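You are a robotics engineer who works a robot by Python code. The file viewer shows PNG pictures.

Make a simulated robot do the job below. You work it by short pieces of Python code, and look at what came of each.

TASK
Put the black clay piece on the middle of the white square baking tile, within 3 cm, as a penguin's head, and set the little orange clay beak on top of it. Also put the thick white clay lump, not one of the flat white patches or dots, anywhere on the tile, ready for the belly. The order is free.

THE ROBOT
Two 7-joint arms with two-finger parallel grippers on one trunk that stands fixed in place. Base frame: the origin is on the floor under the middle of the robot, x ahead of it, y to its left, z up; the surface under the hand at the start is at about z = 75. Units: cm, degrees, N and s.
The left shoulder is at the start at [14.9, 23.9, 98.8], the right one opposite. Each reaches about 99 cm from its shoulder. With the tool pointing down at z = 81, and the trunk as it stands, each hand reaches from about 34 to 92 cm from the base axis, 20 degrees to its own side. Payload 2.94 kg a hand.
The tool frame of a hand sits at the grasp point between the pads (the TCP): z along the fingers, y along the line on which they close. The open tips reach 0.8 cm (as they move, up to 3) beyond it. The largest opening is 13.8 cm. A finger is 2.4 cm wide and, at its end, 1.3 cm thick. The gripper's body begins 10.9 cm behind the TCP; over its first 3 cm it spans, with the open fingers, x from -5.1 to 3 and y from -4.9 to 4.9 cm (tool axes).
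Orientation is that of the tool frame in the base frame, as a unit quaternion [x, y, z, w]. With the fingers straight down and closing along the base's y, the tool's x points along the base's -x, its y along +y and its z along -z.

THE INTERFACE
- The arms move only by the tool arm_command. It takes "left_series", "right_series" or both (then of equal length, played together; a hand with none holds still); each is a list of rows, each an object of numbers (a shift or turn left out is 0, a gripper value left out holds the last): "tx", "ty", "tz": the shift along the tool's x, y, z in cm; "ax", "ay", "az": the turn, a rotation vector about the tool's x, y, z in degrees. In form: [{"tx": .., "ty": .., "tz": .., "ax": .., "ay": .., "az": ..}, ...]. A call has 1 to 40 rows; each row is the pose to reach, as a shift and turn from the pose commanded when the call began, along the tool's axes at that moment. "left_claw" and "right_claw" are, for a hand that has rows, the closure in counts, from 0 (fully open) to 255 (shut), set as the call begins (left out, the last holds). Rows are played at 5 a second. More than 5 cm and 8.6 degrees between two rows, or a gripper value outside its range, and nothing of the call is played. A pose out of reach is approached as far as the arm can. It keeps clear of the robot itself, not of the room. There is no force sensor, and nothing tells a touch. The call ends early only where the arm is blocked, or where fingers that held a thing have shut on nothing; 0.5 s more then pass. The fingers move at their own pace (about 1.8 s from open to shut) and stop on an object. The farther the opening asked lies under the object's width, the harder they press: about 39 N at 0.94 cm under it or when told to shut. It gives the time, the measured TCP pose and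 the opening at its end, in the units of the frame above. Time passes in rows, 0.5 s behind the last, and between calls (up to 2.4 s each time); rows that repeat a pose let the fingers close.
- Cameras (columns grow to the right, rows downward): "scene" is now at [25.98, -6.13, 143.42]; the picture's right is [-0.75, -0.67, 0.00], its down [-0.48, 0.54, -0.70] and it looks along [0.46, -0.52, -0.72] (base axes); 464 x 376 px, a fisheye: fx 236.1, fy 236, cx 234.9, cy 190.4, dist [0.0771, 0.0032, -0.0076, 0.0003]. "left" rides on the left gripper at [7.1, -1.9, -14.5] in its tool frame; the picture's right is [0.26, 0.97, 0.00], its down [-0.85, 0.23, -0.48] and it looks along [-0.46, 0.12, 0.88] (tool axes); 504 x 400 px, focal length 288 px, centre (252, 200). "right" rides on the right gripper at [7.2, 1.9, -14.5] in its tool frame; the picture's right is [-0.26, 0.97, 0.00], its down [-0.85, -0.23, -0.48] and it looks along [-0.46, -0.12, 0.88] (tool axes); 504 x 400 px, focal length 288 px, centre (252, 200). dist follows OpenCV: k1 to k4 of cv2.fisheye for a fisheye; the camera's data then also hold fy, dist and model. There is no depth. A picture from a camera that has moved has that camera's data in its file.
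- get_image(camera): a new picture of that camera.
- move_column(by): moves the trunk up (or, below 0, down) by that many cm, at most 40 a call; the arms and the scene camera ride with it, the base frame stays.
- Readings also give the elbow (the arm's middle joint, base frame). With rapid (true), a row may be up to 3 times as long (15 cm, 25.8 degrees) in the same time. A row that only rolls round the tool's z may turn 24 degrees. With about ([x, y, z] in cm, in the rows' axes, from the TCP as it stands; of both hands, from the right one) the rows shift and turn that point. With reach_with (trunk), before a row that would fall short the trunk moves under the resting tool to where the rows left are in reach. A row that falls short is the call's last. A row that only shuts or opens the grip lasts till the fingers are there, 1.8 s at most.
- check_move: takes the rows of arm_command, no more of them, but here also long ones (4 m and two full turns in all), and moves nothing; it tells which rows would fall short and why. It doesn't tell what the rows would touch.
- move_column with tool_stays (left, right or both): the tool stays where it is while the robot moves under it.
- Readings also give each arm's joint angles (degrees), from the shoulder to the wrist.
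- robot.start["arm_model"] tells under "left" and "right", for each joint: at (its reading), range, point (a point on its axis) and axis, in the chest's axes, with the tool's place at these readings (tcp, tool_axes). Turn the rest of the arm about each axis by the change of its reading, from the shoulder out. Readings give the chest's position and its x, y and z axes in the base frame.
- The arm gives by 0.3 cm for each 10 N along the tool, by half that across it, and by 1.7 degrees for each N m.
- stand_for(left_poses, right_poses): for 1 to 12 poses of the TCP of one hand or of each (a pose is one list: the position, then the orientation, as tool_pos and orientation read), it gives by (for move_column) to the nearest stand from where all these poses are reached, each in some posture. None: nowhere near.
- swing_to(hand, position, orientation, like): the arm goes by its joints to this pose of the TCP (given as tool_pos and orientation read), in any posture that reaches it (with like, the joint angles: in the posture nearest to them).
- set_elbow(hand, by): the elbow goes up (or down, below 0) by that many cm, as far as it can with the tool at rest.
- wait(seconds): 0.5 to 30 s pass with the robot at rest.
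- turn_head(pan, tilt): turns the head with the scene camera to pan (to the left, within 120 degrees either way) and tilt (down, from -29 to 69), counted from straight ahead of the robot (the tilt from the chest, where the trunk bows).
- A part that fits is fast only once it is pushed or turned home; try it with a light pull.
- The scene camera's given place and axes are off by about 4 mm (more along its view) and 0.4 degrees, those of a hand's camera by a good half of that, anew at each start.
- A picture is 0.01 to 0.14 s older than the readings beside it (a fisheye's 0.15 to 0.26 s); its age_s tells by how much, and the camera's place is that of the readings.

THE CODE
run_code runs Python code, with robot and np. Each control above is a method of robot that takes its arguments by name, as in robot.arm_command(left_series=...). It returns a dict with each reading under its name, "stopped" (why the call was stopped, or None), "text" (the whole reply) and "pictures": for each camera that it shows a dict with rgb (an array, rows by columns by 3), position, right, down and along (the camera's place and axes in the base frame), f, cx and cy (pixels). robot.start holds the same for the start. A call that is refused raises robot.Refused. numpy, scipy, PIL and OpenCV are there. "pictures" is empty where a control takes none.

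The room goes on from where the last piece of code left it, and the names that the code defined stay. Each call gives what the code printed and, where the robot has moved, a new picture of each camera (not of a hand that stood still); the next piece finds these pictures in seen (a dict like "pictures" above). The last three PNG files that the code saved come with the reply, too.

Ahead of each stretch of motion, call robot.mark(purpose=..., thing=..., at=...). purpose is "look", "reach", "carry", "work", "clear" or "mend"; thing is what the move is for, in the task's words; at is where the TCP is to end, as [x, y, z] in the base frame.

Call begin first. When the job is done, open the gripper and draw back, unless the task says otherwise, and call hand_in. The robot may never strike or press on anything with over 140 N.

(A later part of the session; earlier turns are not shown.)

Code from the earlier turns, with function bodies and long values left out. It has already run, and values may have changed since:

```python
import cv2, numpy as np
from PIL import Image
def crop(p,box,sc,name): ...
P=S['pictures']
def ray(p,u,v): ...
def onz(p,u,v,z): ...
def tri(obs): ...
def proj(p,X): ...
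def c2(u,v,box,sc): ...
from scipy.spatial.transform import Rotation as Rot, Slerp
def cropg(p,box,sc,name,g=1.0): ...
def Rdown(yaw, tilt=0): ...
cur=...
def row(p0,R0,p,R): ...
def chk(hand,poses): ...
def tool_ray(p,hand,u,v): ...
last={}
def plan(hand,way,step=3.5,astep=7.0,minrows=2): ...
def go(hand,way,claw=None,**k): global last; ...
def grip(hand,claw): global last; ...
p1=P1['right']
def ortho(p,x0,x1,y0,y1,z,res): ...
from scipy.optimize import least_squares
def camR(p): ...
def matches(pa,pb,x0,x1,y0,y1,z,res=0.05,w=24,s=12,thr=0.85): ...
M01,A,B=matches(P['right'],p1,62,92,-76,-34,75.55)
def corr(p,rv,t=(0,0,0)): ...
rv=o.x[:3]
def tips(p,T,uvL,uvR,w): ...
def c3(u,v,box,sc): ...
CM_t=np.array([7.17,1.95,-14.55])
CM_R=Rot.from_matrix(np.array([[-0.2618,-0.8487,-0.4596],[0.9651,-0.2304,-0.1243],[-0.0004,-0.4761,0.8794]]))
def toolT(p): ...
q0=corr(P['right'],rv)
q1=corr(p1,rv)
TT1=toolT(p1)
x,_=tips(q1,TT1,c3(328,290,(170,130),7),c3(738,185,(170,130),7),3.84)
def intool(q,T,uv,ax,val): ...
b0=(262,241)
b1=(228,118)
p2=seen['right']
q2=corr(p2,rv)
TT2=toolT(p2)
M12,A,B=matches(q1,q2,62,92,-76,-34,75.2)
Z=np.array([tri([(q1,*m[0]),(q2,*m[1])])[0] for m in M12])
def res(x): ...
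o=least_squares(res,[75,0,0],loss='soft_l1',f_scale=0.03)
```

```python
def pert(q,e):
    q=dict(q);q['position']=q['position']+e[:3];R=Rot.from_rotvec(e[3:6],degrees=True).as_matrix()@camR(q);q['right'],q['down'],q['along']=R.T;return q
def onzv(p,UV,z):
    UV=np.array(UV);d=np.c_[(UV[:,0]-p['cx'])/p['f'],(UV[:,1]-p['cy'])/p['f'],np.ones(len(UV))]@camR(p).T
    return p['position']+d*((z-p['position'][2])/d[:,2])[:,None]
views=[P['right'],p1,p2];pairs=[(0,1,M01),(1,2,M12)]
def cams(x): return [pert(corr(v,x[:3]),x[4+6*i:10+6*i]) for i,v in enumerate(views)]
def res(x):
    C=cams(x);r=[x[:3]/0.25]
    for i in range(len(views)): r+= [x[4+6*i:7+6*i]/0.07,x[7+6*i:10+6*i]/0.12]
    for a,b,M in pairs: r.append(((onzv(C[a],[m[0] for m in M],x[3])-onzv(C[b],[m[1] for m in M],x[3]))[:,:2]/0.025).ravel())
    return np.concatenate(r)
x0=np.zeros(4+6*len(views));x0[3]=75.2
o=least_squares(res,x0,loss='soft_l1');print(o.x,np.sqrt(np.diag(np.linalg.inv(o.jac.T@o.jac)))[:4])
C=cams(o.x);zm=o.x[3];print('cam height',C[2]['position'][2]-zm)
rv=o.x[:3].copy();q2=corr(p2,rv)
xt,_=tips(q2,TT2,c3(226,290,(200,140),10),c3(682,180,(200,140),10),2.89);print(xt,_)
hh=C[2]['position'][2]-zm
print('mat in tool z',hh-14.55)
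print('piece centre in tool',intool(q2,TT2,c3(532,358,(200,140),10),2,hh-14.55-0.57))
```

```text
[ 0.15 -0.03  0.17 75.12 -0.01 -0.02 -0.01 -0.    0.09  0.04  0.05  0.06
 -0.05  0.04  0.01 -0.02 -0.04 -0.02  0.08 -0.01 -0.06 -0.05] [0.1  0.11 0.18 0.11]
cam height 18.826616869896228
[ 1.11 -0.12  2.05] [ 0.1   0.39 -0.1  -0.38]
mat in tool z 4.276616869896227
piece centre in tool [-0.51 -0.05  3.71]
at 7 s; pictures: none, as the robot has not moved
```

```python
robot.mark(purpose='reach',thing='black clay piece',at=[75.28,-56.12,78.25])
r=go('right',[([75.28,-56.12,78.25],Rdown(12))],step=1.0,minrows=3)
pa=r['pictures'].get('right')
r=grip('right',228)
pb=r['pictures'].get('right') or robot.get_image(camera='right')['pictures']['right']
if pa: cropg(pa,(200,140,310,220),10,'a.png',0.7)
cropg(pb,(200,140,310,220),10,'b.png',0.7)
```

```text
3 rows
t: 8.4
left_tool_pos: [51.0, -0.83, 101.1]
left_orientation: [-0.001, 1.0, 0.001, -0.001]
left_width: 13.8
left_joint angles: [118.0, 41.3, -44.4, 108.9, 119.0, -115.1, 104.7]
left_elbow: [49.77, 31.06, 111.08]
right_tool_pos: [75.18, -56.25, 78.21]
right_orientation: [-0.105, 0.994, -0.002, -0.001]
right_width: 2.89
right_joint angles: [94.5, 75.2, -72.2, 63.1, 97.1, -91.9, -2.5]
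right_elbow: [39.34, -51.94, 102.69]
right joints allow a turn about the tool's z of: [170.0, -170.0]
trunk travel left (down, up): [-14.0, 59.4]
chest position: [10.38, -0.08, 96.91]
chest axes: [[0.9582, 0.0001, -0.2861], [0.0, 1.0, 0.0004], [0.2861, -0.0003, 0.9582]]
head pan, tilt: [-48.3, 45.9]
t: 8.9
left_tool_pos: [51.01, -0.83, 101.1]
left_orientation: [-0.001, 1.0, 0.001, -0.001]
left_width: 13.8
left_joint angles: [118.0, 41.3, -44.4, 108.9, 119.0, -115.1, 104.7]
left_elbow: [49.77, 31.06, 111.08]
right_tool_pos: [75.22, -56.26, 78.23]
right_orientation: [-0.105, 0.994, -0.001, -0.002]
right_width: 1.45
right_joint angles: [94.5, 75.1, -72.2, 62.9, 97.1, -92.0, -2.7]
right_elbow: [39.51, -52.01, 102.56]
right joints allow a turn about the tool's z of: [170.0, -170.0]
trunk travel left (down, up): [-14.0, 59.4]
chest position: [10.38, -0.08, 96.91]
chest axes: [[0.9582, 0.0001, -0.2862], [0.0, 1.0, 0.0003], [0.2862, -0.0003, 0.9582]]
head pan, tilt: [-48.3, 45.9]
at 9 s; pictures: scene, right, b.png
```

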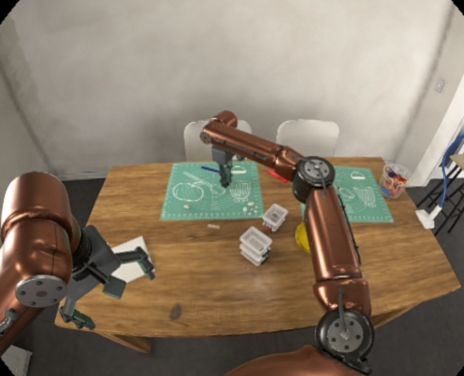

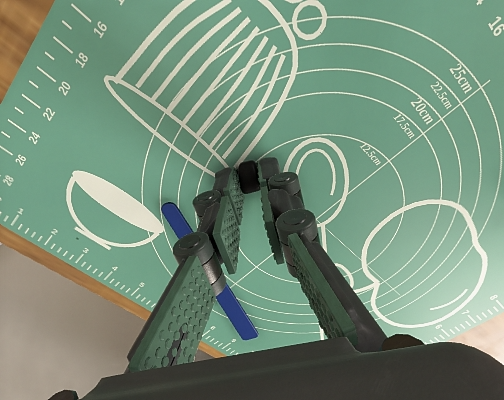

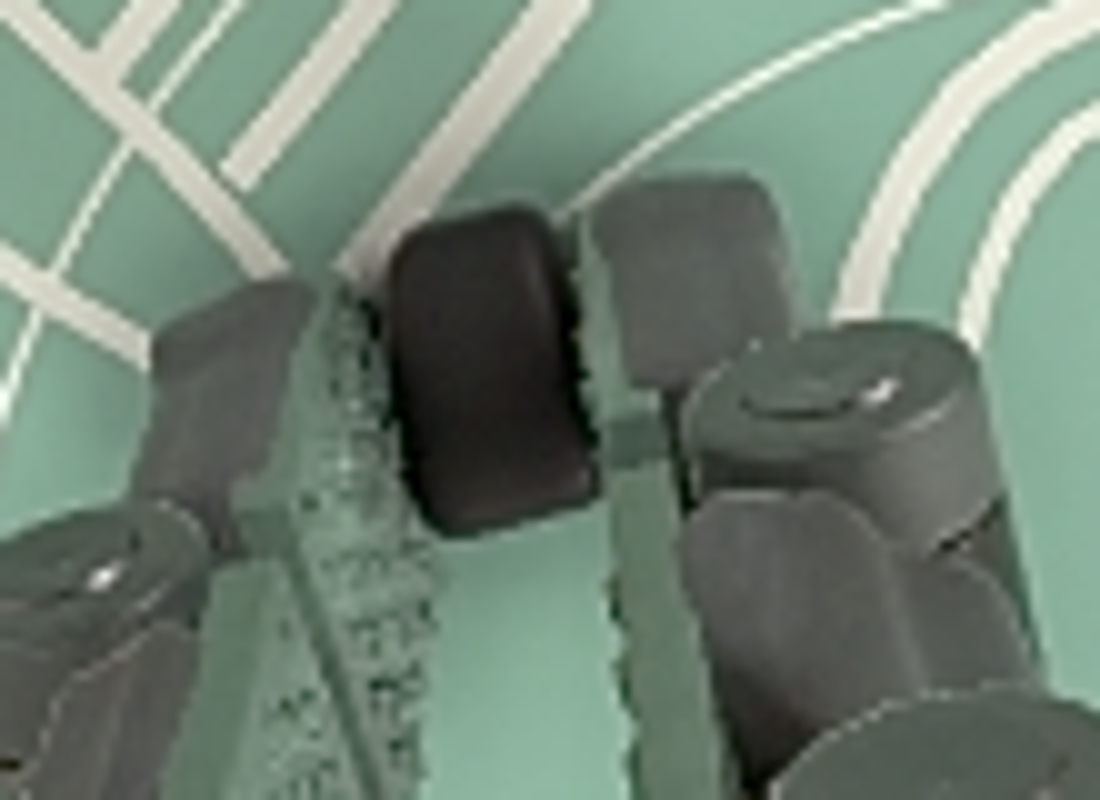

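```python
p3=seen['right'];TT3=toolT(p3);print(TT3[0])
def brief(r,h='right'): print('t',r['t'],'stopped',r['stopped'],r[h+'_tool_pos'],r[h+'_orientation'],'w',r[h+'_width'],r[h+'_joint angles'],r[h+'_elbow'])
robot.mark(purpose='carry',thing='black clay piece',at=[75.2,-7.6,78.8])
r=go('right',[([75.28,-55.8,81.5],Rdown(12)),([75.28,-53,85],Rdown(12)),([75.25,-45,87],Rdown(12)),([75.2,-18,87],Rdown(12)),([75.2,-10,85.5],Rdown(12)),([75.2,-7.6,83],Rdown(12))])
```

```text
[ 75.16 -56.1   78.43]
19 rows
t: 13.3
left_tool_pos: [50.99, -0.81, 101.11]
left_orientation: [-0.001, 1.0, 0.0, -0.001]
left_width: 13.8
left_joint angles: [118.0, 41.3, -44.4, 108.9, 119.0, -115.1, 104.7]
left_elbow: [49.82, 31.22, 110.87]
right_tool_pos: [75.05, -7.63, 83.03]
right_orientation: [-0.105, 0.994, -0.002, -0.002]
right_width: 1.45
right_joint angles: [110.4, 43.6, -72.8, 81.6, 99.3, -95.2, 50.5]
right_elbow: [50.8, -33.8, 105.47]
right joints allow a turn about the tool's z of: [120.0, -220.0]
trunk travel left (down, up): [-14.0, 59.4]
chest position: [10.37, -0.06, 96.94]
chest axes: [[0.9583, 0.0, -0.2857], [0.0, 1.0, 0.0001], [0.2857, -0.0001, 0.9583]]
head pan, tilt: [-48.3, 45.9]
at 13 s; pictures: scene, right
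```

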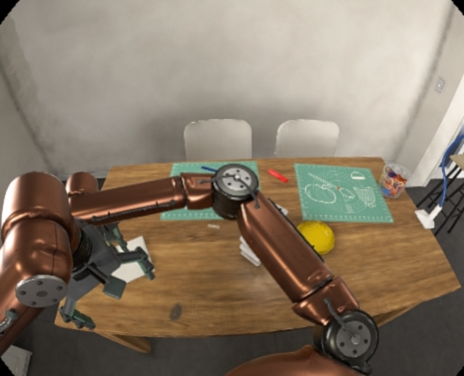

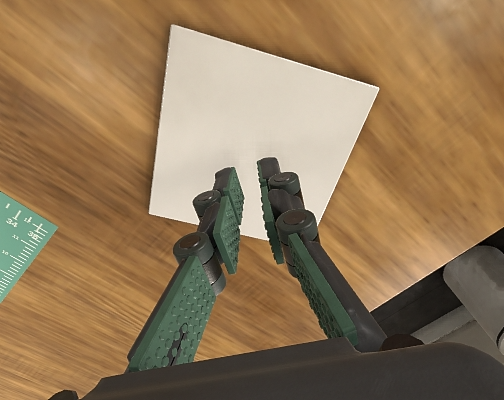

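```python
p4=seen['right'];q4=corr(p4,rv);TT4=toolT(p4);print(TT4[0])
cropg(p4,(140,10,400,250),4,'a.png',1.0)
def edgefit(p,a,b,fr=(0.08,0.92),ch=2):
    im=np.asarray(p['rgb']).astype(np.float32)[...,ch];a=np.array(a,float);b=np.array(b,float);d=(b-a)/np.linalg.norm(b-a);n=np.array([-d[1],d[0]]);pts=[]
    for t in np.linspace(*fr,40):
        c=a+t*(b-a);s=np.arange(-5,5.01,0.1);Q=c+s[:,None]*n-0.5
        v=cv2.remap(im,Q[:,0].astype(np.float32)[None],Q[:,1].astype(np.float32)[None],cv2.INTER_LINEAR)[0]
        mid=(v[:10].mean()+v[-10:].mean())/2;pts.append(c+s[np.argmin(abs(v-mid))]*n)
    pts=np.array(pts);vx,vy,x,y=cv2.fitLine(pts.astype(np.float32),cv2.DIST_HUBER,0,.01,.01).ravel()
    return np.cross([x,y,1],[x+vx*50,y+vy*50,1])
def corners(Ls):
    o=[]
    for i in range(4):
        c=np.cross(Ls[i-1],Ls[i]);o.append(c[:2]/c[2])
    return np.array(o)
cl=[(154.3,182),(238,227.5),(195,284),(117.7,248)]
CL=corners([edgefit(P['left'],cl[i],cl[(i+1)%4]) for i in range(4)])
cr=[(172,24),(379,88),(308,249),(149,213)]
CR=corners([edgefit(p4,cr[0],cr[1]),edgefit(p4,cr[1],cr[2],(0.05,0.7)),edgefit(p4,cr[2],cr[3],(0.75,0.97)),edgefit(p4,cr[3],cr[0])])
print(CL,CR)
X=[]
for a,b in zip(CL,CR):
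    t=tri([(P['left'],*a),(q4,*b)]);print(t);X.append(t[0])
X=np.array(X);print(X.mean(0),np.linalg.norm(X-np.roll(X,1,0),axis=1))
for z in (75.3,75.6,75.9):
    for q,c in ((q4,CR),(P['left'],CL)):
        Y=onzv(q,c,z);print(z,Y.mean(0),np.linalg.norm(Y-np.roll(Y,1,0),axis=1))
print('white',tri([(corr(P['right'],rv),*c3(398,412,(375,231),20)),(corr(p1,rv),*c3(520,420,(464,92),18))]))
cropg(seen['scene'],(100,140,340,300),5,'b.png')
```

```text
[75.02 -7.57 83.06]
[[154.38 181.84]
 [238.73 227.  ]
 [195.   283.96]
 [117.52 248.39]] [[171.26  23.72]
 [380.42  87.62]
 [307.02 249.82]
 [148.61 213.92]]
(array([ 66.02, -12.53,  74.98]), [0.01, 0.01])
(array([70.88,  2.16, 74.78]), [0.04, 0.04])
(array([85.58, -2.78, 74.92]), [0.01, 0.01])
(array([ 80.59, -17.36,  75.1 ]), [0.02, 0.02])
[75.77 -7.63 74.94] [15.35 15.48 15.51 15.41]
75.3 [75.66 -7.64 75.3 ] [15.21 15.2  15.25 15.19]
75.3 [75.49 -7.62 75.3 ] [15.37 15.26 15.46 15.28]
75.6 [75.55 -7.63 75.6 ] [15.   15.   15.04 14.98]
75.6 [75.26 -7.59 75.6 ] [15.25 15.15 15.34 15.17]
75.9 [75.44 -7.62 75.9 ] [14.8  14.79 14.84 14.78]
75.9 [75.02 -7.55 75.9 ] [15.14 15.04 15.23 15.05]
white (array([ 78.4 , -37.1 ,  75.79]), [0.09, 0.09])
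at 13 s; pictures: a.png, b.png
```

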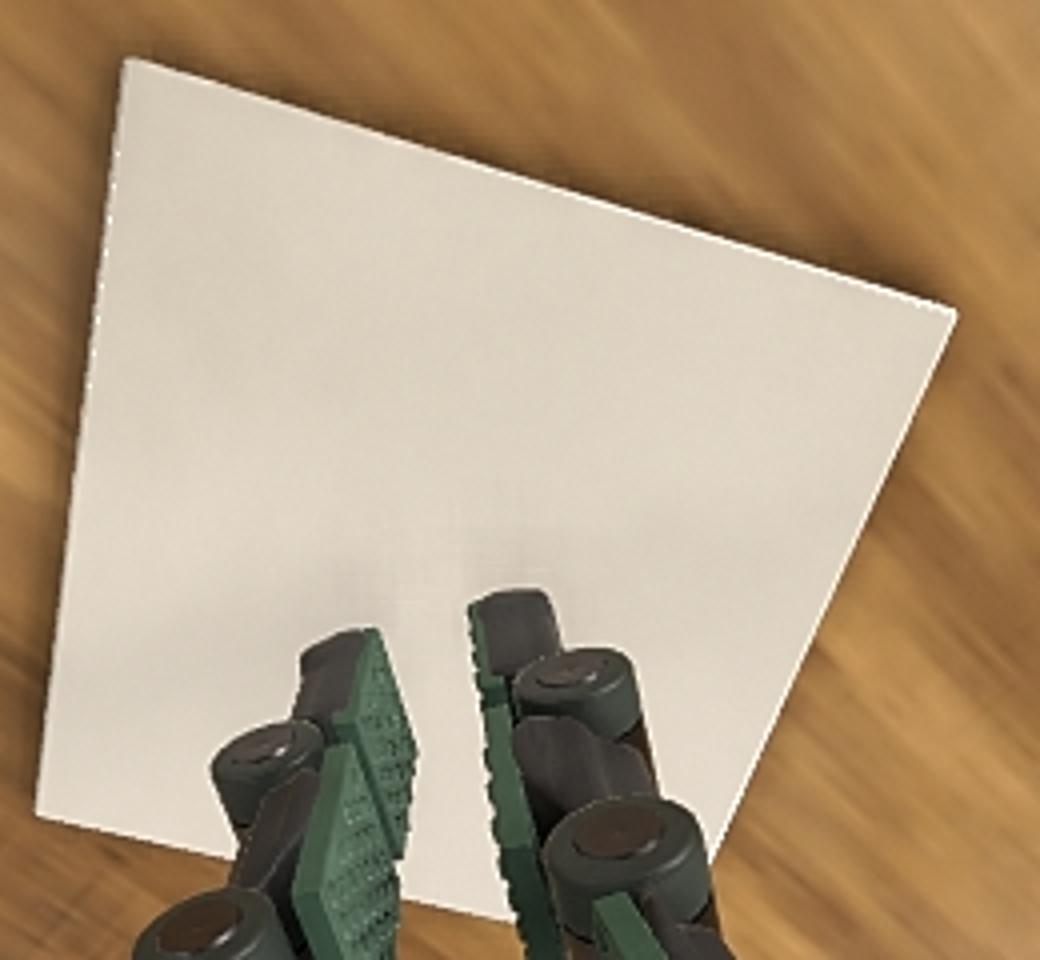

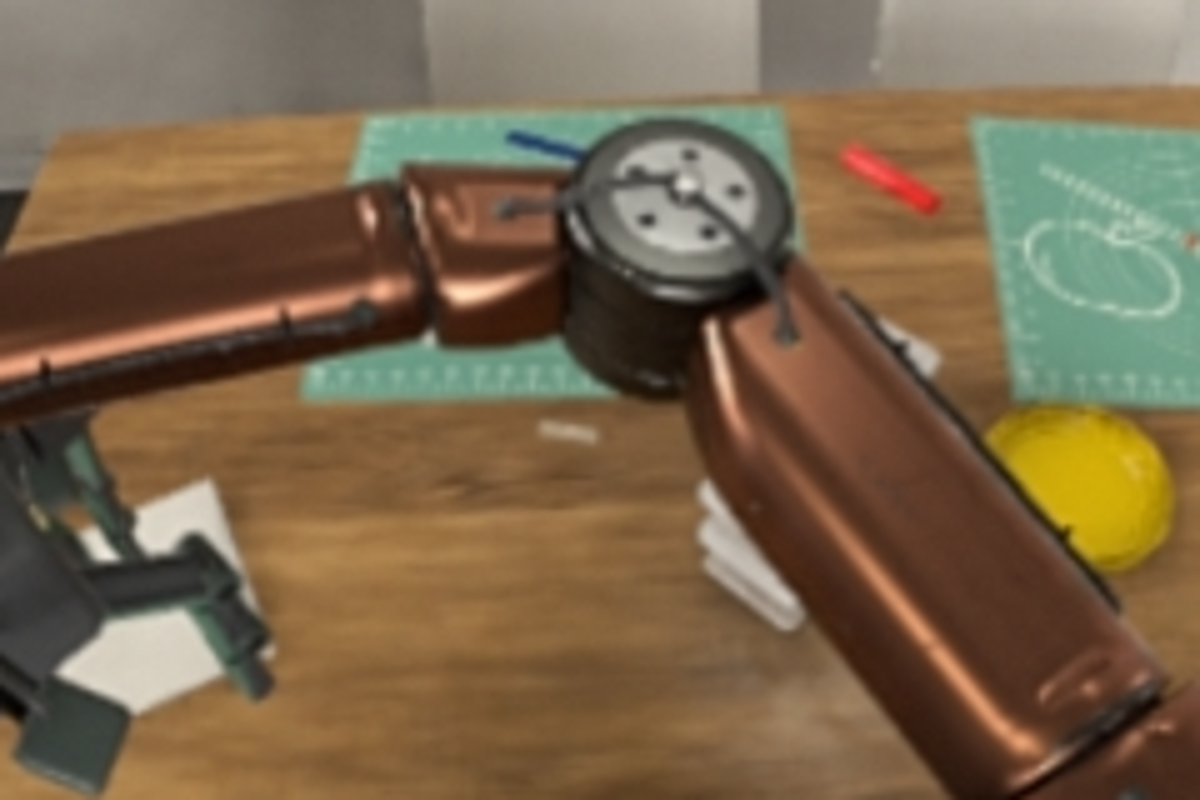

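```python
def go(hand,way,claw=None,**k):
    global last
    rows=plan(hand,way,**k);a={hand+'_series':rows}
    if claw is not None:a[hand+'_claw']=int(claw)
    r=robot.arm_command(**a);last=r
    if r['stopped']: cur[hand]=(np.array(r[hand+'_tool_pos']),Rot.from_quat(r[hand+'_orientation']));print(r['text'])
    else: cur[hand]=(np.array(way[-1][0],float),way[-1][1])
    print(len(rows),'rows');brief(r);return r
def grip(hand,claw):
    global last
    r=robot.arm_command(**{hand+'_series':[dict(tx=0)],hand+'_claw':int(claw)});last=r;brief(r);return r
def cnt(w): return int(round(255*(1-w/13.8)))
robot.mark(purpose='reach',thing='thick white clay lump',at=[78.3,-37.0,78.25])
r=go('right',[([76,-15,85.5],Rdown(12)),([77.9,-33,85.5],Rdown(12)),([78.3,-37.0,83.5],Rdown(12))],claw=cnt(4.0))
```

```text
12 rows
t 16.1 stopped None [78.2, -36.88, 83.48] [-0.104, 0.995, 0.0, -0.001] w 4.07 [102.8, 65.9, -70.9, 74.6, 97.9, -97.1, 20.2] [43.84, -47.12, 104.62]
at 16 s; pictures: scene, right
```

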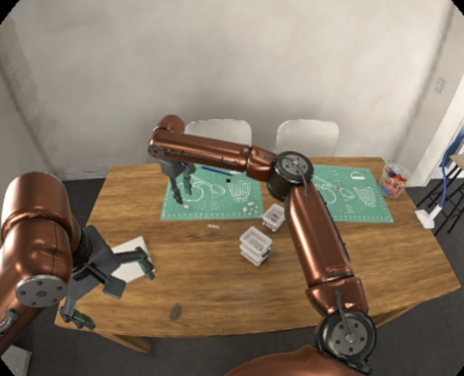

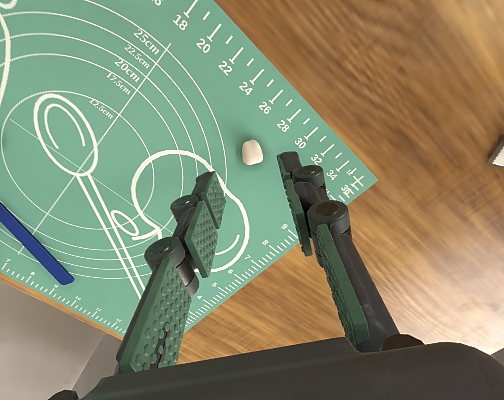

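```python
p5=seen['right'];q5=corr(p5,rv);TT5=toolT(p5);print(TT5[0]);s5=seen['scene']
cropg(p5,(230,130,274,174),20,'a.png',1.5)
cropg(s5,(190,155,270,215),12,'b.png')
cropg(P['scene'],(190,155,270,215),12,'c.png')
M15,A,B=matches(p1,p5,62,92,-60,-28,75.15);M05,A,B=matches(P['right'],p5,62,92,-60,-28,75.3);M13,A,B=matches(p1,p3,62,92,-76,-34,75.15);M35,A,B=matches(p3,p5,62,92,-60,-28,75.15)
print(len(M15),len(M05),len(M13),len(M35))
M12,A,B=matches(p1,p2,62,92,-76,-34,75.15)
views=[P['right'],p1,p2,p3,p5];pairs=[(0,1,M01),(1,2,M12),(1,3,M13),(1,4,M15),(0,4,M05),(3,4,M35)]
def ba():
    def res(x):
        C=cams(x);r=[x[:3]/0.25]
        for i in range(len(views)): r+= [x[4+6*i:7+6*i]/0.07,x[7+6*i:10+6*i]/0.12]
        for a,b,M in pairs: r.append(((onzv(C[a],[m[0] for m in M],x[3])-onzv(C[b],[m[1] for m in M],x[3]))[:,:2]/0.025).ravel())
        return np.concatenate(r)
    x0=np.zeros(4+6*len(views));x0[3]=75.2
    o=least_squares(res,x0,loss='soft_l1');print(o.x[:4],np.sqrt(np.diag(np.linalg.inv(o.jac.T@o.jac)))[:4],np.std(o.fun));print(o.x[4:].reshape(-1,6))
    return cams(o.x),o.x[3],o.x[:3].copy()
C,zm,rv=ba()
```

```text
[ 78.24 -36.97  83.58]
26 46 54 22
[ 0.18 -0.    0.16 75.12] [0.08 0.09 0.14 0.07] 0.4942437857190221
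[[-0.01  0.    0.   -0.03  0.06  0.04]
 [ 0.06  0.09 -0.03  0.03 -0.01 -0.01]
 [-0.02  0.03  0.09 -0.03 -0.08 -0.06]
 [ 0.02 -0.07 -0.03  0.   -0.01 -0.02]
 [-0.05 -0.04 -0.    0.05  0.09  0.01]]
at 16 s; pictures: a.png, b.png, c.png
```

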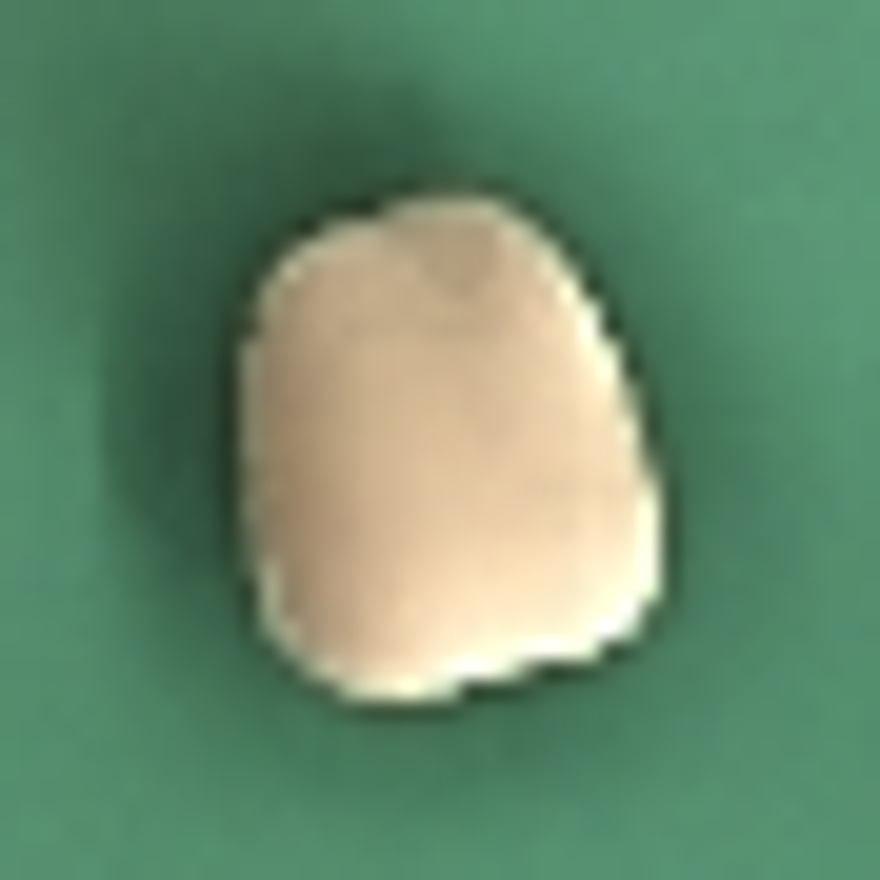

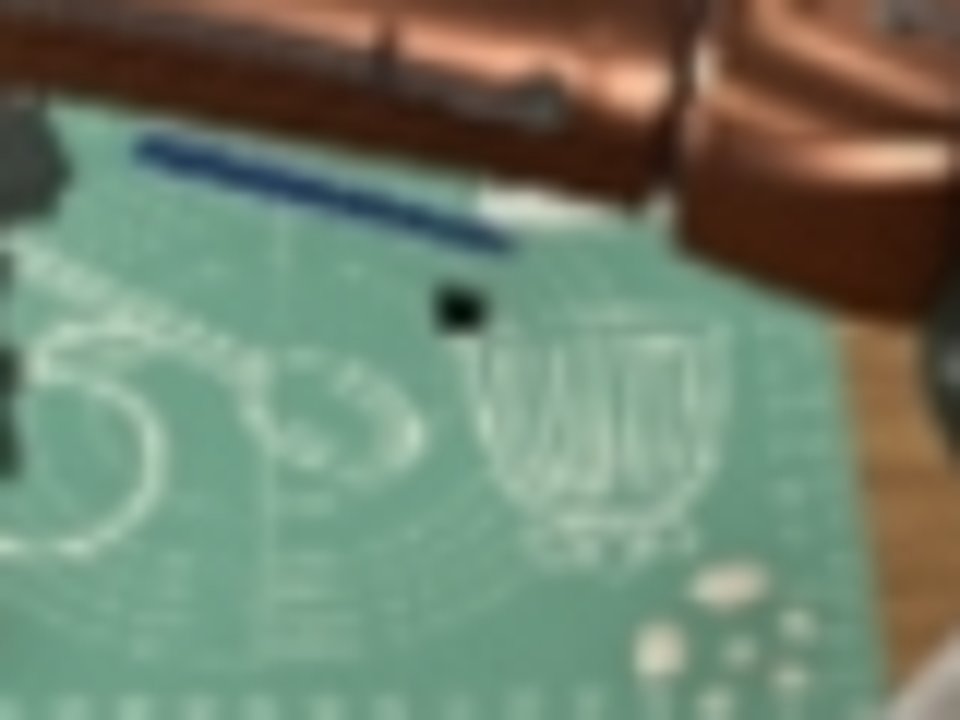

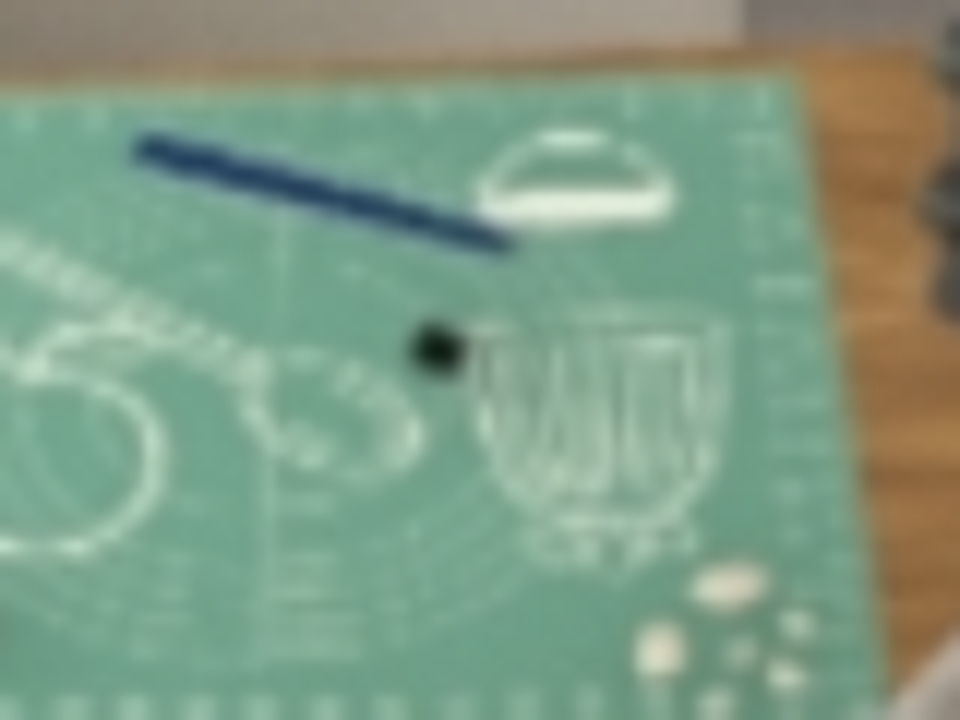

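```python
b5=(230,130)
print(tri([(C[0],*c3(398,412,(375,231),20)),(C[1],*c3(520,420,(464,92),18)),(C[4],*c3(447,458,b5,20))]))
print('black now',onz(s5,*c2(461,310,(190,155),12),75.7)-onz(P['scene'],*c2(438,350,(190,155),12),75.7)+[75.21,-56.39,75.7])
O=ortho(C[4],76,81,-39.5,-34.5,75.85,0.00625)
for k in range(0,800,160): O[k,:]=0;O[:,k]=0
Image.fromarray(O).save('a.png')
cropg(p5,(170,130,330,250),7,'b.png',0.8)
```

```text
(array([ 78.45, -36.97,  75.66]), [0.03, 0.03, 0.01])
black now [ 75.98 -58.38  75.7 ]
at 16 s; pictures: a.png, b.png
```

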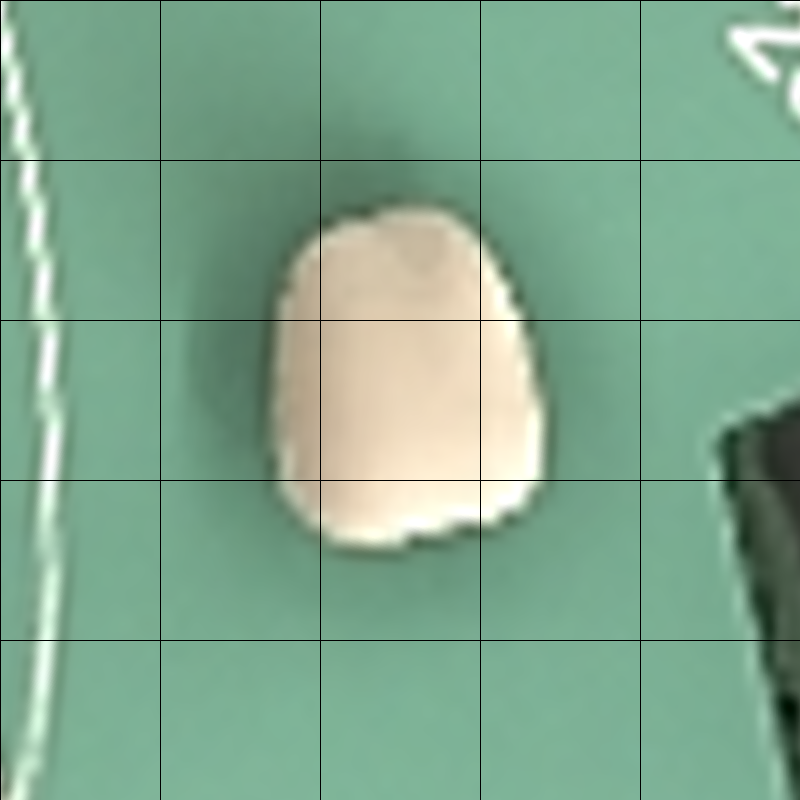

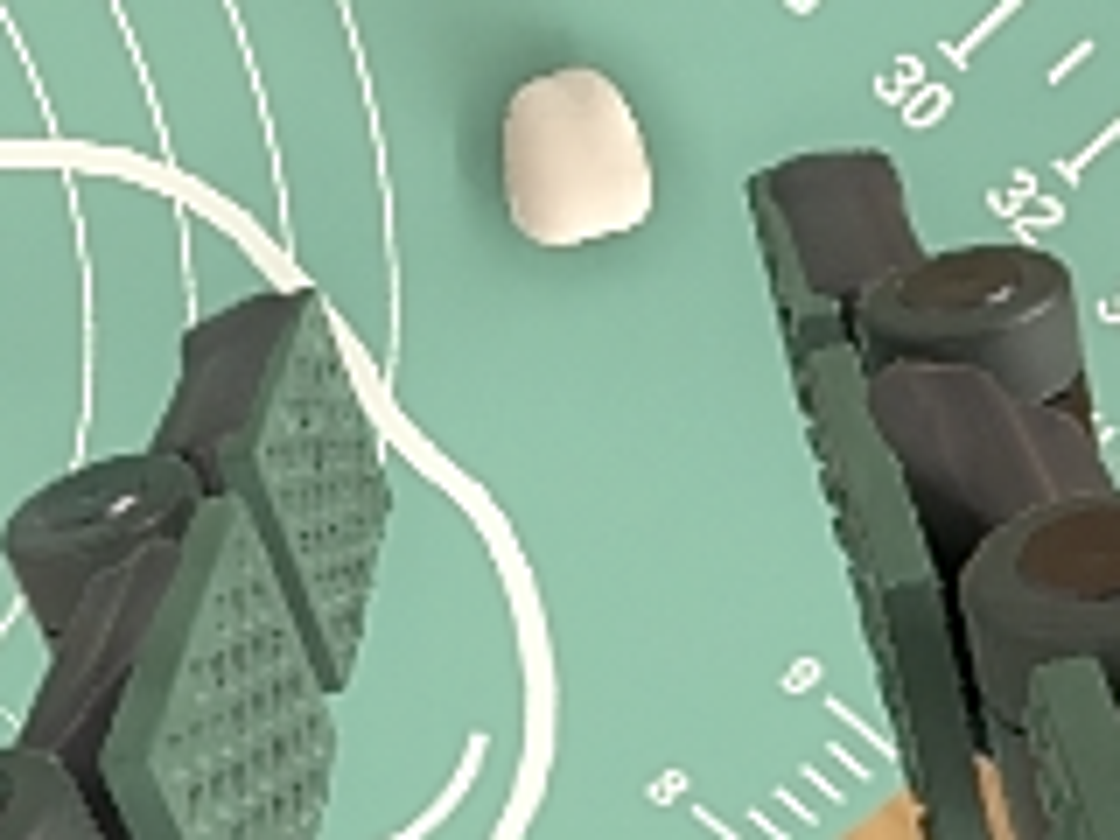

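```python
robot.mark(purpose='reach',thing='thick white clay lump',at=[78.4,-36.85,77.95])
r=go('right',[([78.4,-36.85,80.5],Rdown(8)),([78.4,-36.85,77.95],Rdown(8))],step=1.8,astep=5)
r=grip('right',cnt(1.15))
p6=robot.get_image(camera='right')['pictures']['right'];print(toolT(p6)[0])
cropg(p6,(200,140,310,220),10,'b.png',0.9)
```

```text
7 rows
t 18.1 stopped None [78.37, -36.82, 78.13] [-0.07, 0.998, 0.0, -0.002] w 4.07 [99.0, 65.5, -73.0, 76.2, 96.8, -91.7, 24.9] [44.46, -47.37, 102.42]
t 19.2 stopped None [78.35, -36.79, 78.05] [-0.069, 0.998, 0.0, -0.003] w 1.19 [98.9, 65.5, -73.0, 76.2, 96.8, -91.7, 24.9] [43.9, -47.36, 102.48]
[ 78.28 -36.9   78.2 ]
at 19 s; pictures: scene, right, b.png
```

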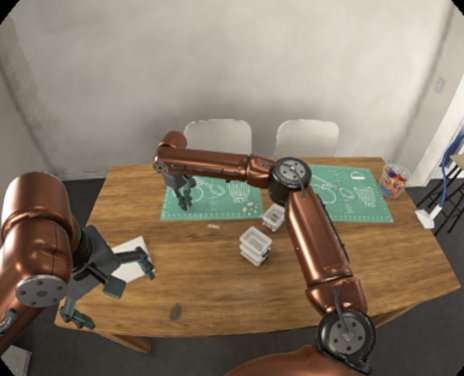

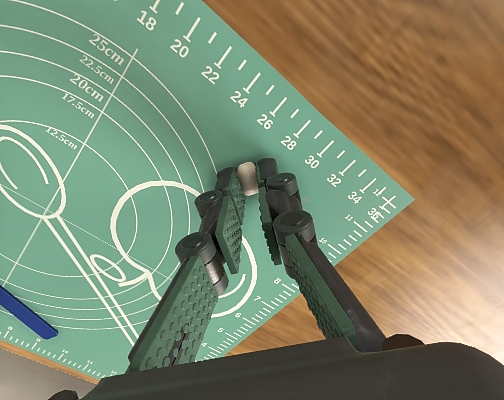

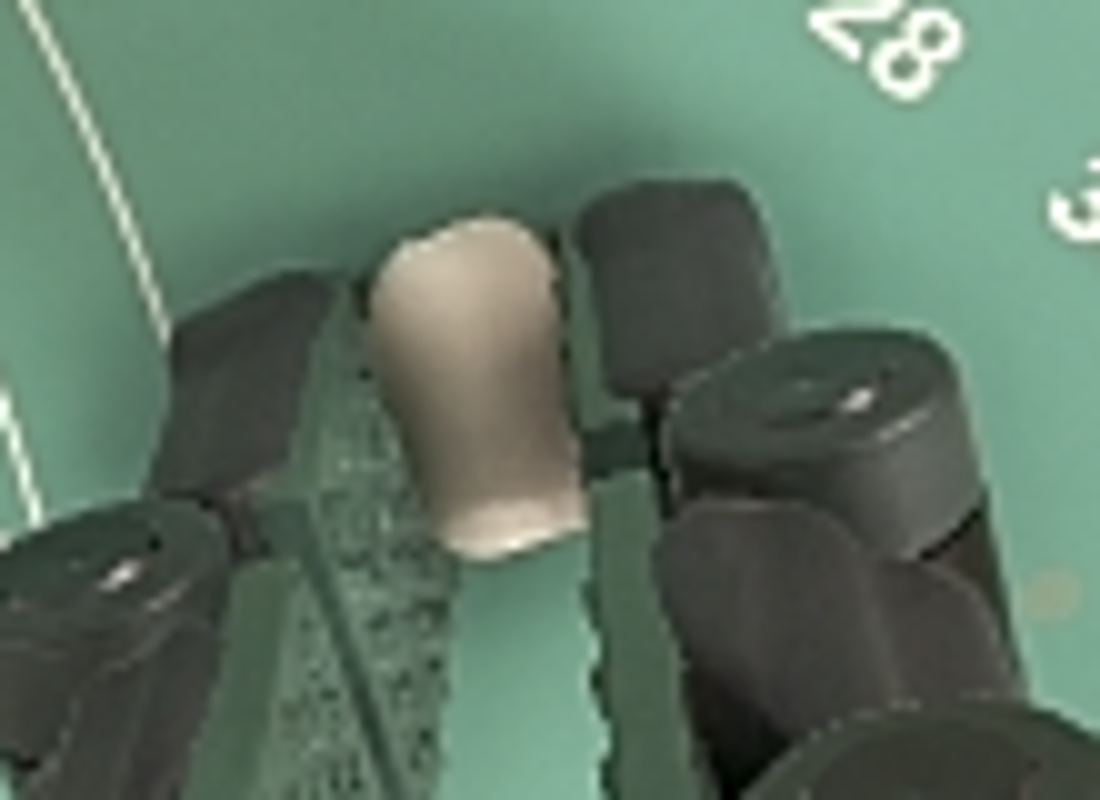

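```python
cropg(p5,(474,132,504,176),20,'a.png',0.8)
cropg(p4,(136,196,172,228),24,'b.png',0.8)
cropg(p4,(0,180,80,310),8,'c.png',0.8)
```

```text
at 19 s; pictures: a.png, b.png, c.png
```

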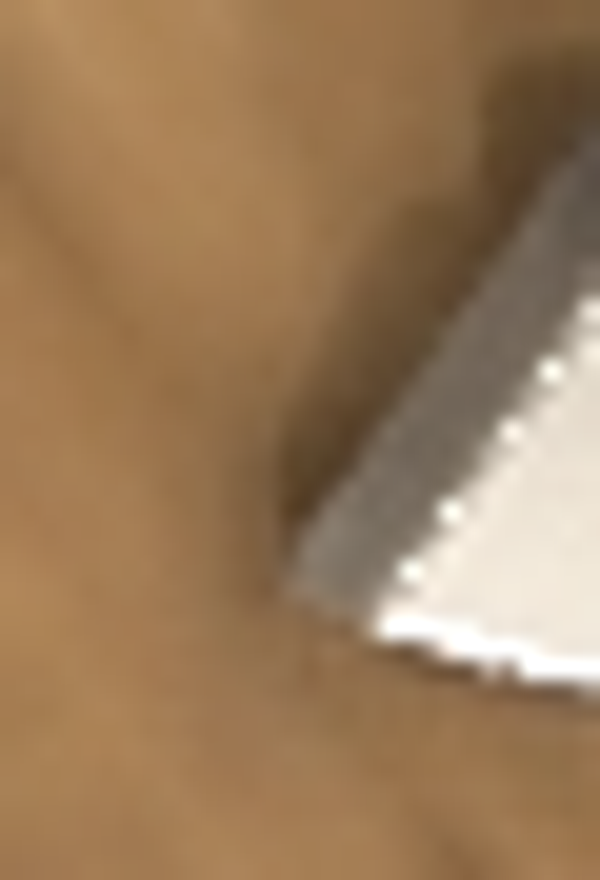

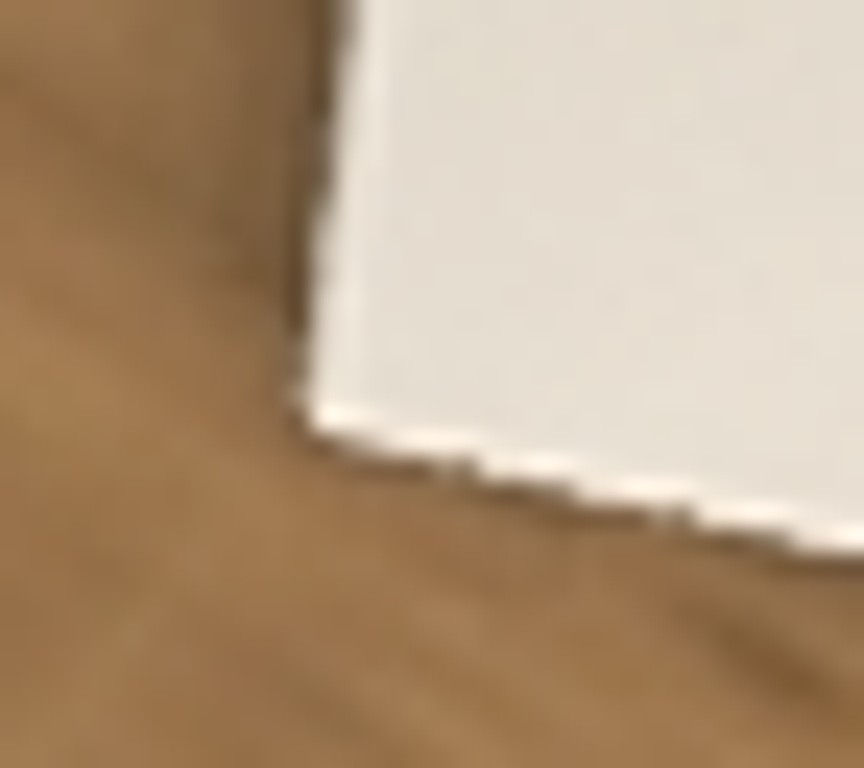

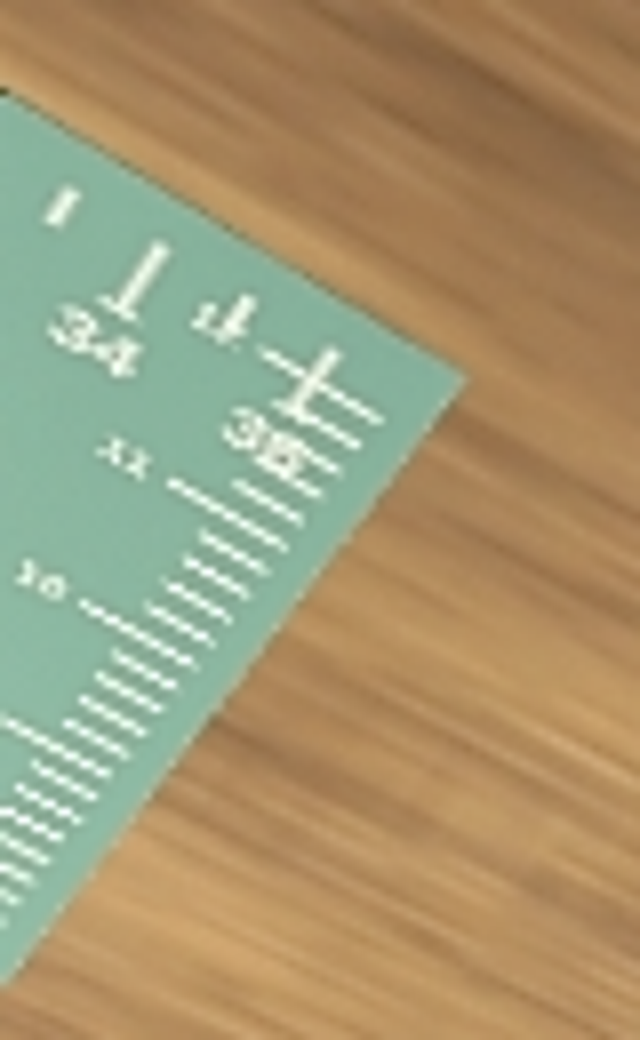

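```python
q4=corr(p4,rv);q5=corr(p5,rv)
tc=tri([(q4,*CR[3]),(q5,*c3(365,630,(474,132),20))]);print('tile corner',tc)
print('mat corner',tri([(q4,*c3(469,378,(0,180),8)),(q5,377.8,179.5)]))
for dz in (0.4,0.5,0.6,0.7,0.8): print(dz,(proj(q5,tc[0]-[0,0,dz])-proj(q5,tc[0]))*20+[365,630])
M45,A,B=matches(p4,p5,76,92,-36,-22,75.15,w=20);print(len(M45),[tri([(q4,*m[0]),(q5,*m[1])])[0][2].round(2) for m in M45])
```

```text
tile corner (array([ 80.46, -17.12,  75.56]), [0.14, 0.14])
mat corner (array([ 81.69, -26.14,  75.03]), [0.09, 0.09])
0.4 [295.27 596.19]
0.5 [278.15 587.89]
0.6 [261.16 579.65]
0.7 [244.28 571.47]
0.8 [227.53 563.35]
3 [np.float64(75.11), np.float64(75.11), np.float64(75.07)]
at 19 s; pictures: none, as the robot has not moved
```

```python
W=np.array([71.5,-6.2])
robot.mark(purpose='carry',thing='thick white clay lump',at=[*W,78.5])
r=go('right',[([78.4,-36.8,80.5],Rdown(8)),([77.9,-34.5,83.2],Rdown(8)),([76.5,-28,84.5],Rdown(8)),([73,-13,84.5],Rdown(8)),([71.9,-7.8,83],Rdown(8)),([*W,80.5],Rdown(8))],step=2.8)
p7=robot.get_image(camera='right')['pictures']['right'];print(toolT(p7)[0])
cropg(p7,(200,140,310,220),10,'b.png',0.9)
```

```text
17 rows
t 23.4 stopped None [71.44, -6.16, 80.56] [-0.069, 0.998, -0.001, -0.002] w 1.16 [108.1, 45.8, -72.9, 91.7, 98.7, -92.8, 61.8] [50.29, -35.22, 104.28]
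[71.31 -6.13 80.62]
at 23 s; pictures: scene, right, b.png
```

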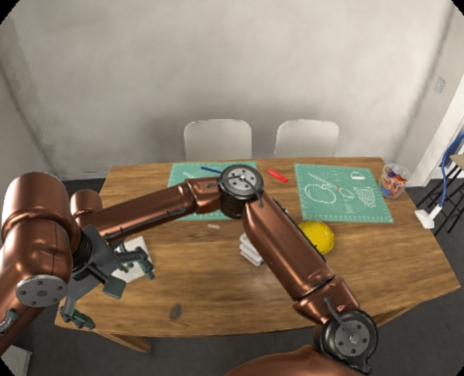

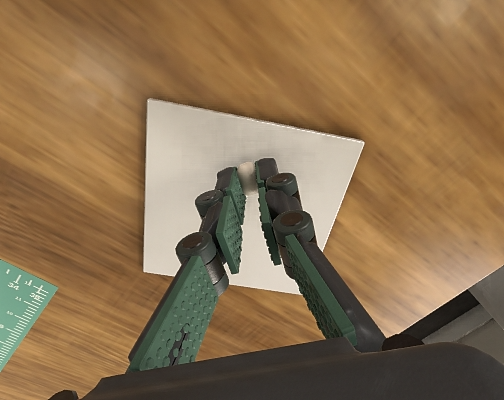

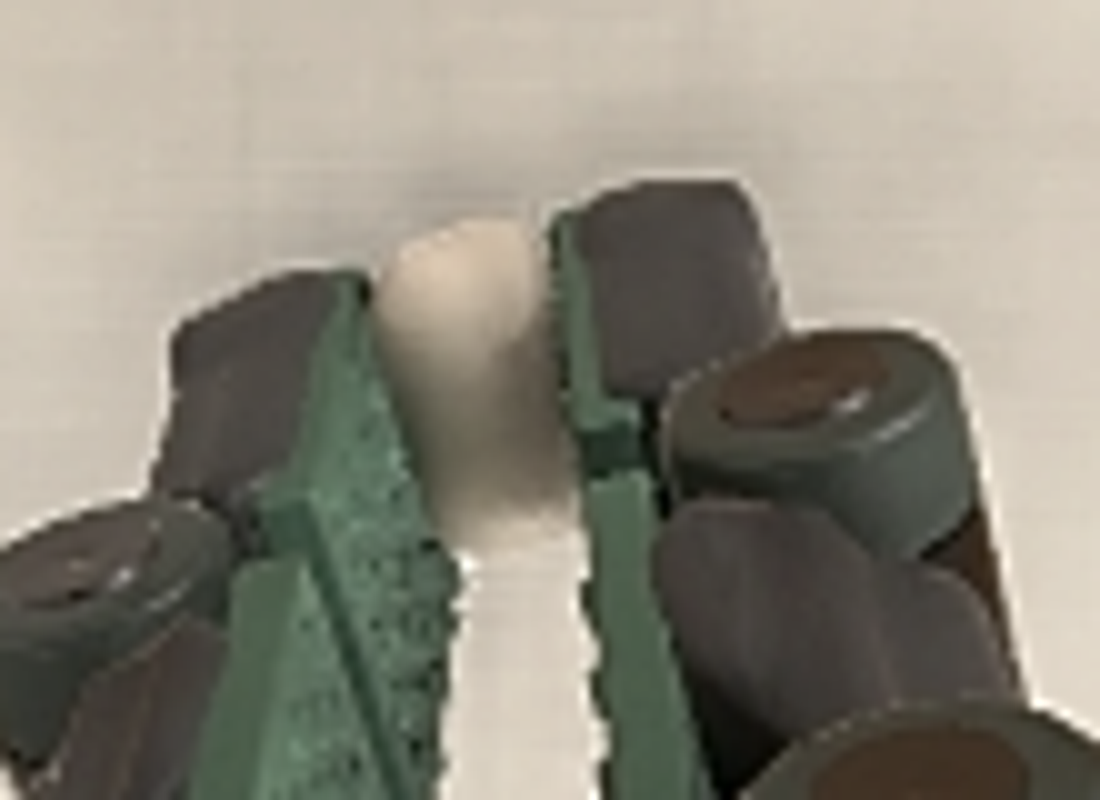

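```python
r=go('right',[([*W,78.5],Rdown(8))],step=0.9)
robot.mark(purpose='clear',thing='thick white clay lump',at=[*W,82])
r=grip('right',cnt(3.6))
p8=robot.get_image(camera='right')['pictures']['right'];print(toolT(p8)[0])
cropg(p8,(200,140,310,220),10,'b.png',1.2)
```

```text
6 rows
t 25.0 stopped None [71.2, -6.17, 78.5] [-0.07, 0.998, 0.0, -0.001] w 1.16 [106.5, 45.5, -73.5, 92.4, 97.1, -91.4, 62.2] [50.32, -35.24, 103.07]
t 25.8 stopped None [71.32, -6.23, 78.55] [-0.069, 0.998, 0.0, -0.001] w 3.62 [106.5, 45.4, -73.4, 92.2, 97.1, -91.4, 62.1] [50.32, -35.24, 103.07]
[71.39 -6.2  78.52]
at 26 s; pictures: scene, right, b.png
```

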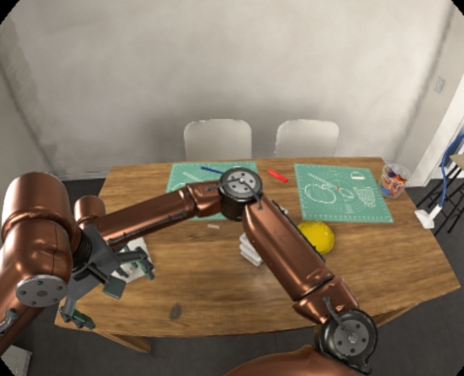

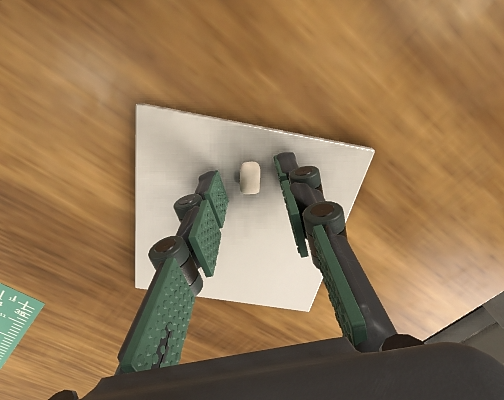

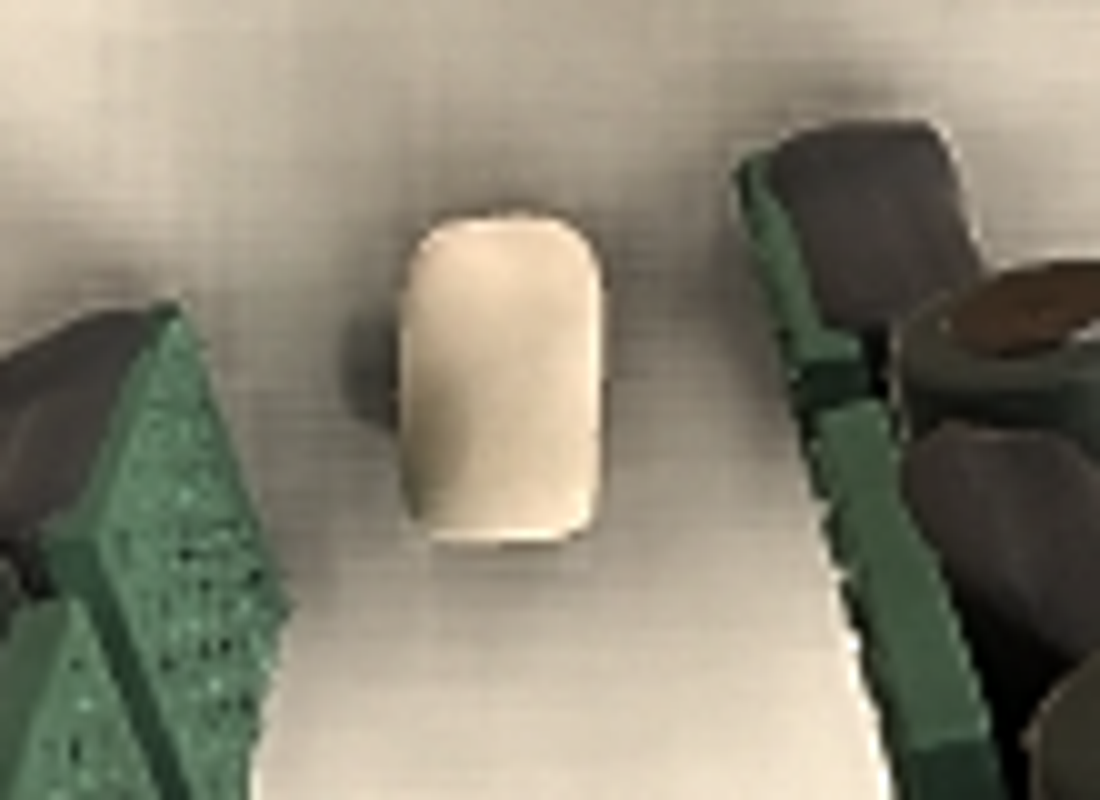

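```python
robot.mark(purpose='reach',thing='black clay piece',at=[75.95,-58.3,77.95])
r=go('right',[([71.5,-6.3,81.8],Rdown(8)),([71.8,-9,84.5],Rdown(8)),([72.5,-17,86],Rdown(8)),([75.2,-49,86],Rdown(8)),([75.8,-56,85],Rdown(8)),([75.95,-58.3,82.5],Rdown(8))])
p9=robot.get_image(camera='right')['pictures']['right'];print(toolT(p9)[0])
q9=corr(p9,rv)
def grid(q,cx,cy,z,name,g=1.0,h=2.5):
    O=ortho(q,cx-h,cx+h,cy-h,cy+h,z,h/400);O=((O/255.)**g*255).astype(np.uint8)
    for k in range(int(np.ceil(cx-h)),int(np.ceil(cx+h))):
        i=int((k-cx+h)*400/h);cv2.line(O,(0,i),(799,i),(255,0,0),1);cv2.putText(O,str(k),(2,i+14),0,0.5,(255,0,0),1)
    for k in range(int(np.ceil(cy-h)),int(np.ceil(cy+h))):
        i=int((k-cy+h)*400/h);cv2.line(O,(i,0),(i,799),(255,0,0),1);cv2.putText(O,str(k),(i+2,790),0,0.5,(255,0,0),1)
    Image.fromarray(O).save(name)
grid(q9,76,-58.5,75.7,'a.png',0.55,4)
```

```text
20 rows
t 30.3 stopped None [75.85, -58.21, 82.69] [-0.07, 0.998, 0.001, -0.002] w 3.62 [99.2, 72.4, -72.4, 52.8, 96.3, -96.8, -4.7] [41.01, -50.56, 104.11]
[ 75.82 -58.29  82.63]
at 30 s; pictures: scene, right, a.png
```

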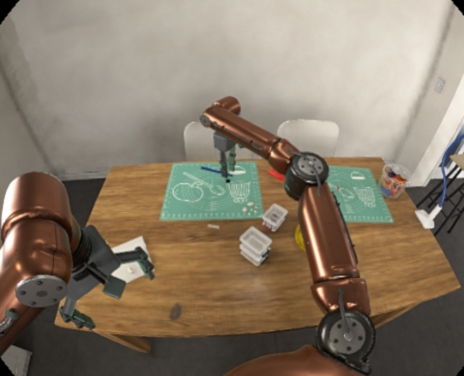

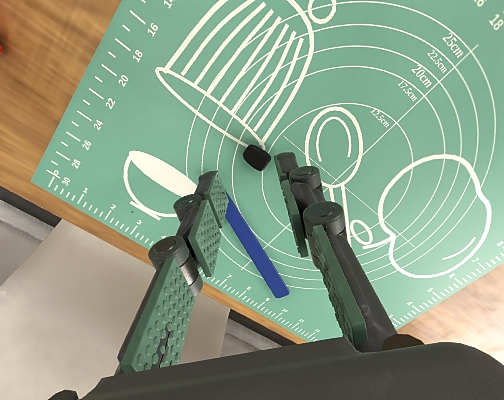

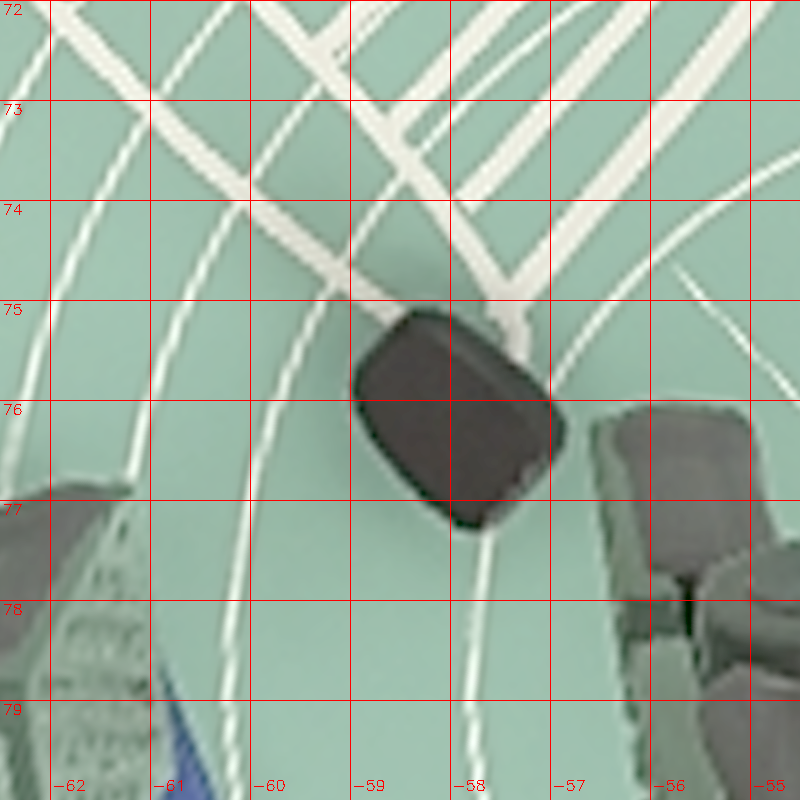

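```python
def cropn(p,box,sc,name,lo=0,hi=90):
    a=np.clip((np.asarray(p['rgb']).astype(float)-lo)/(hi-lo),0,1)
    im=Image.fromarray((a*255).astype(np.uint8)).crop(box);im.resize((im.width*sc,im.height*sc),Image.BICUBIC).save(name)
cropn(p9,(236,137,278,179),20,'a.png',0,70)
cropn(p2,(232,154,274,196),20,'b.png',0,80)
```

```text
at 30 s; pictures: a.png, b.png
```

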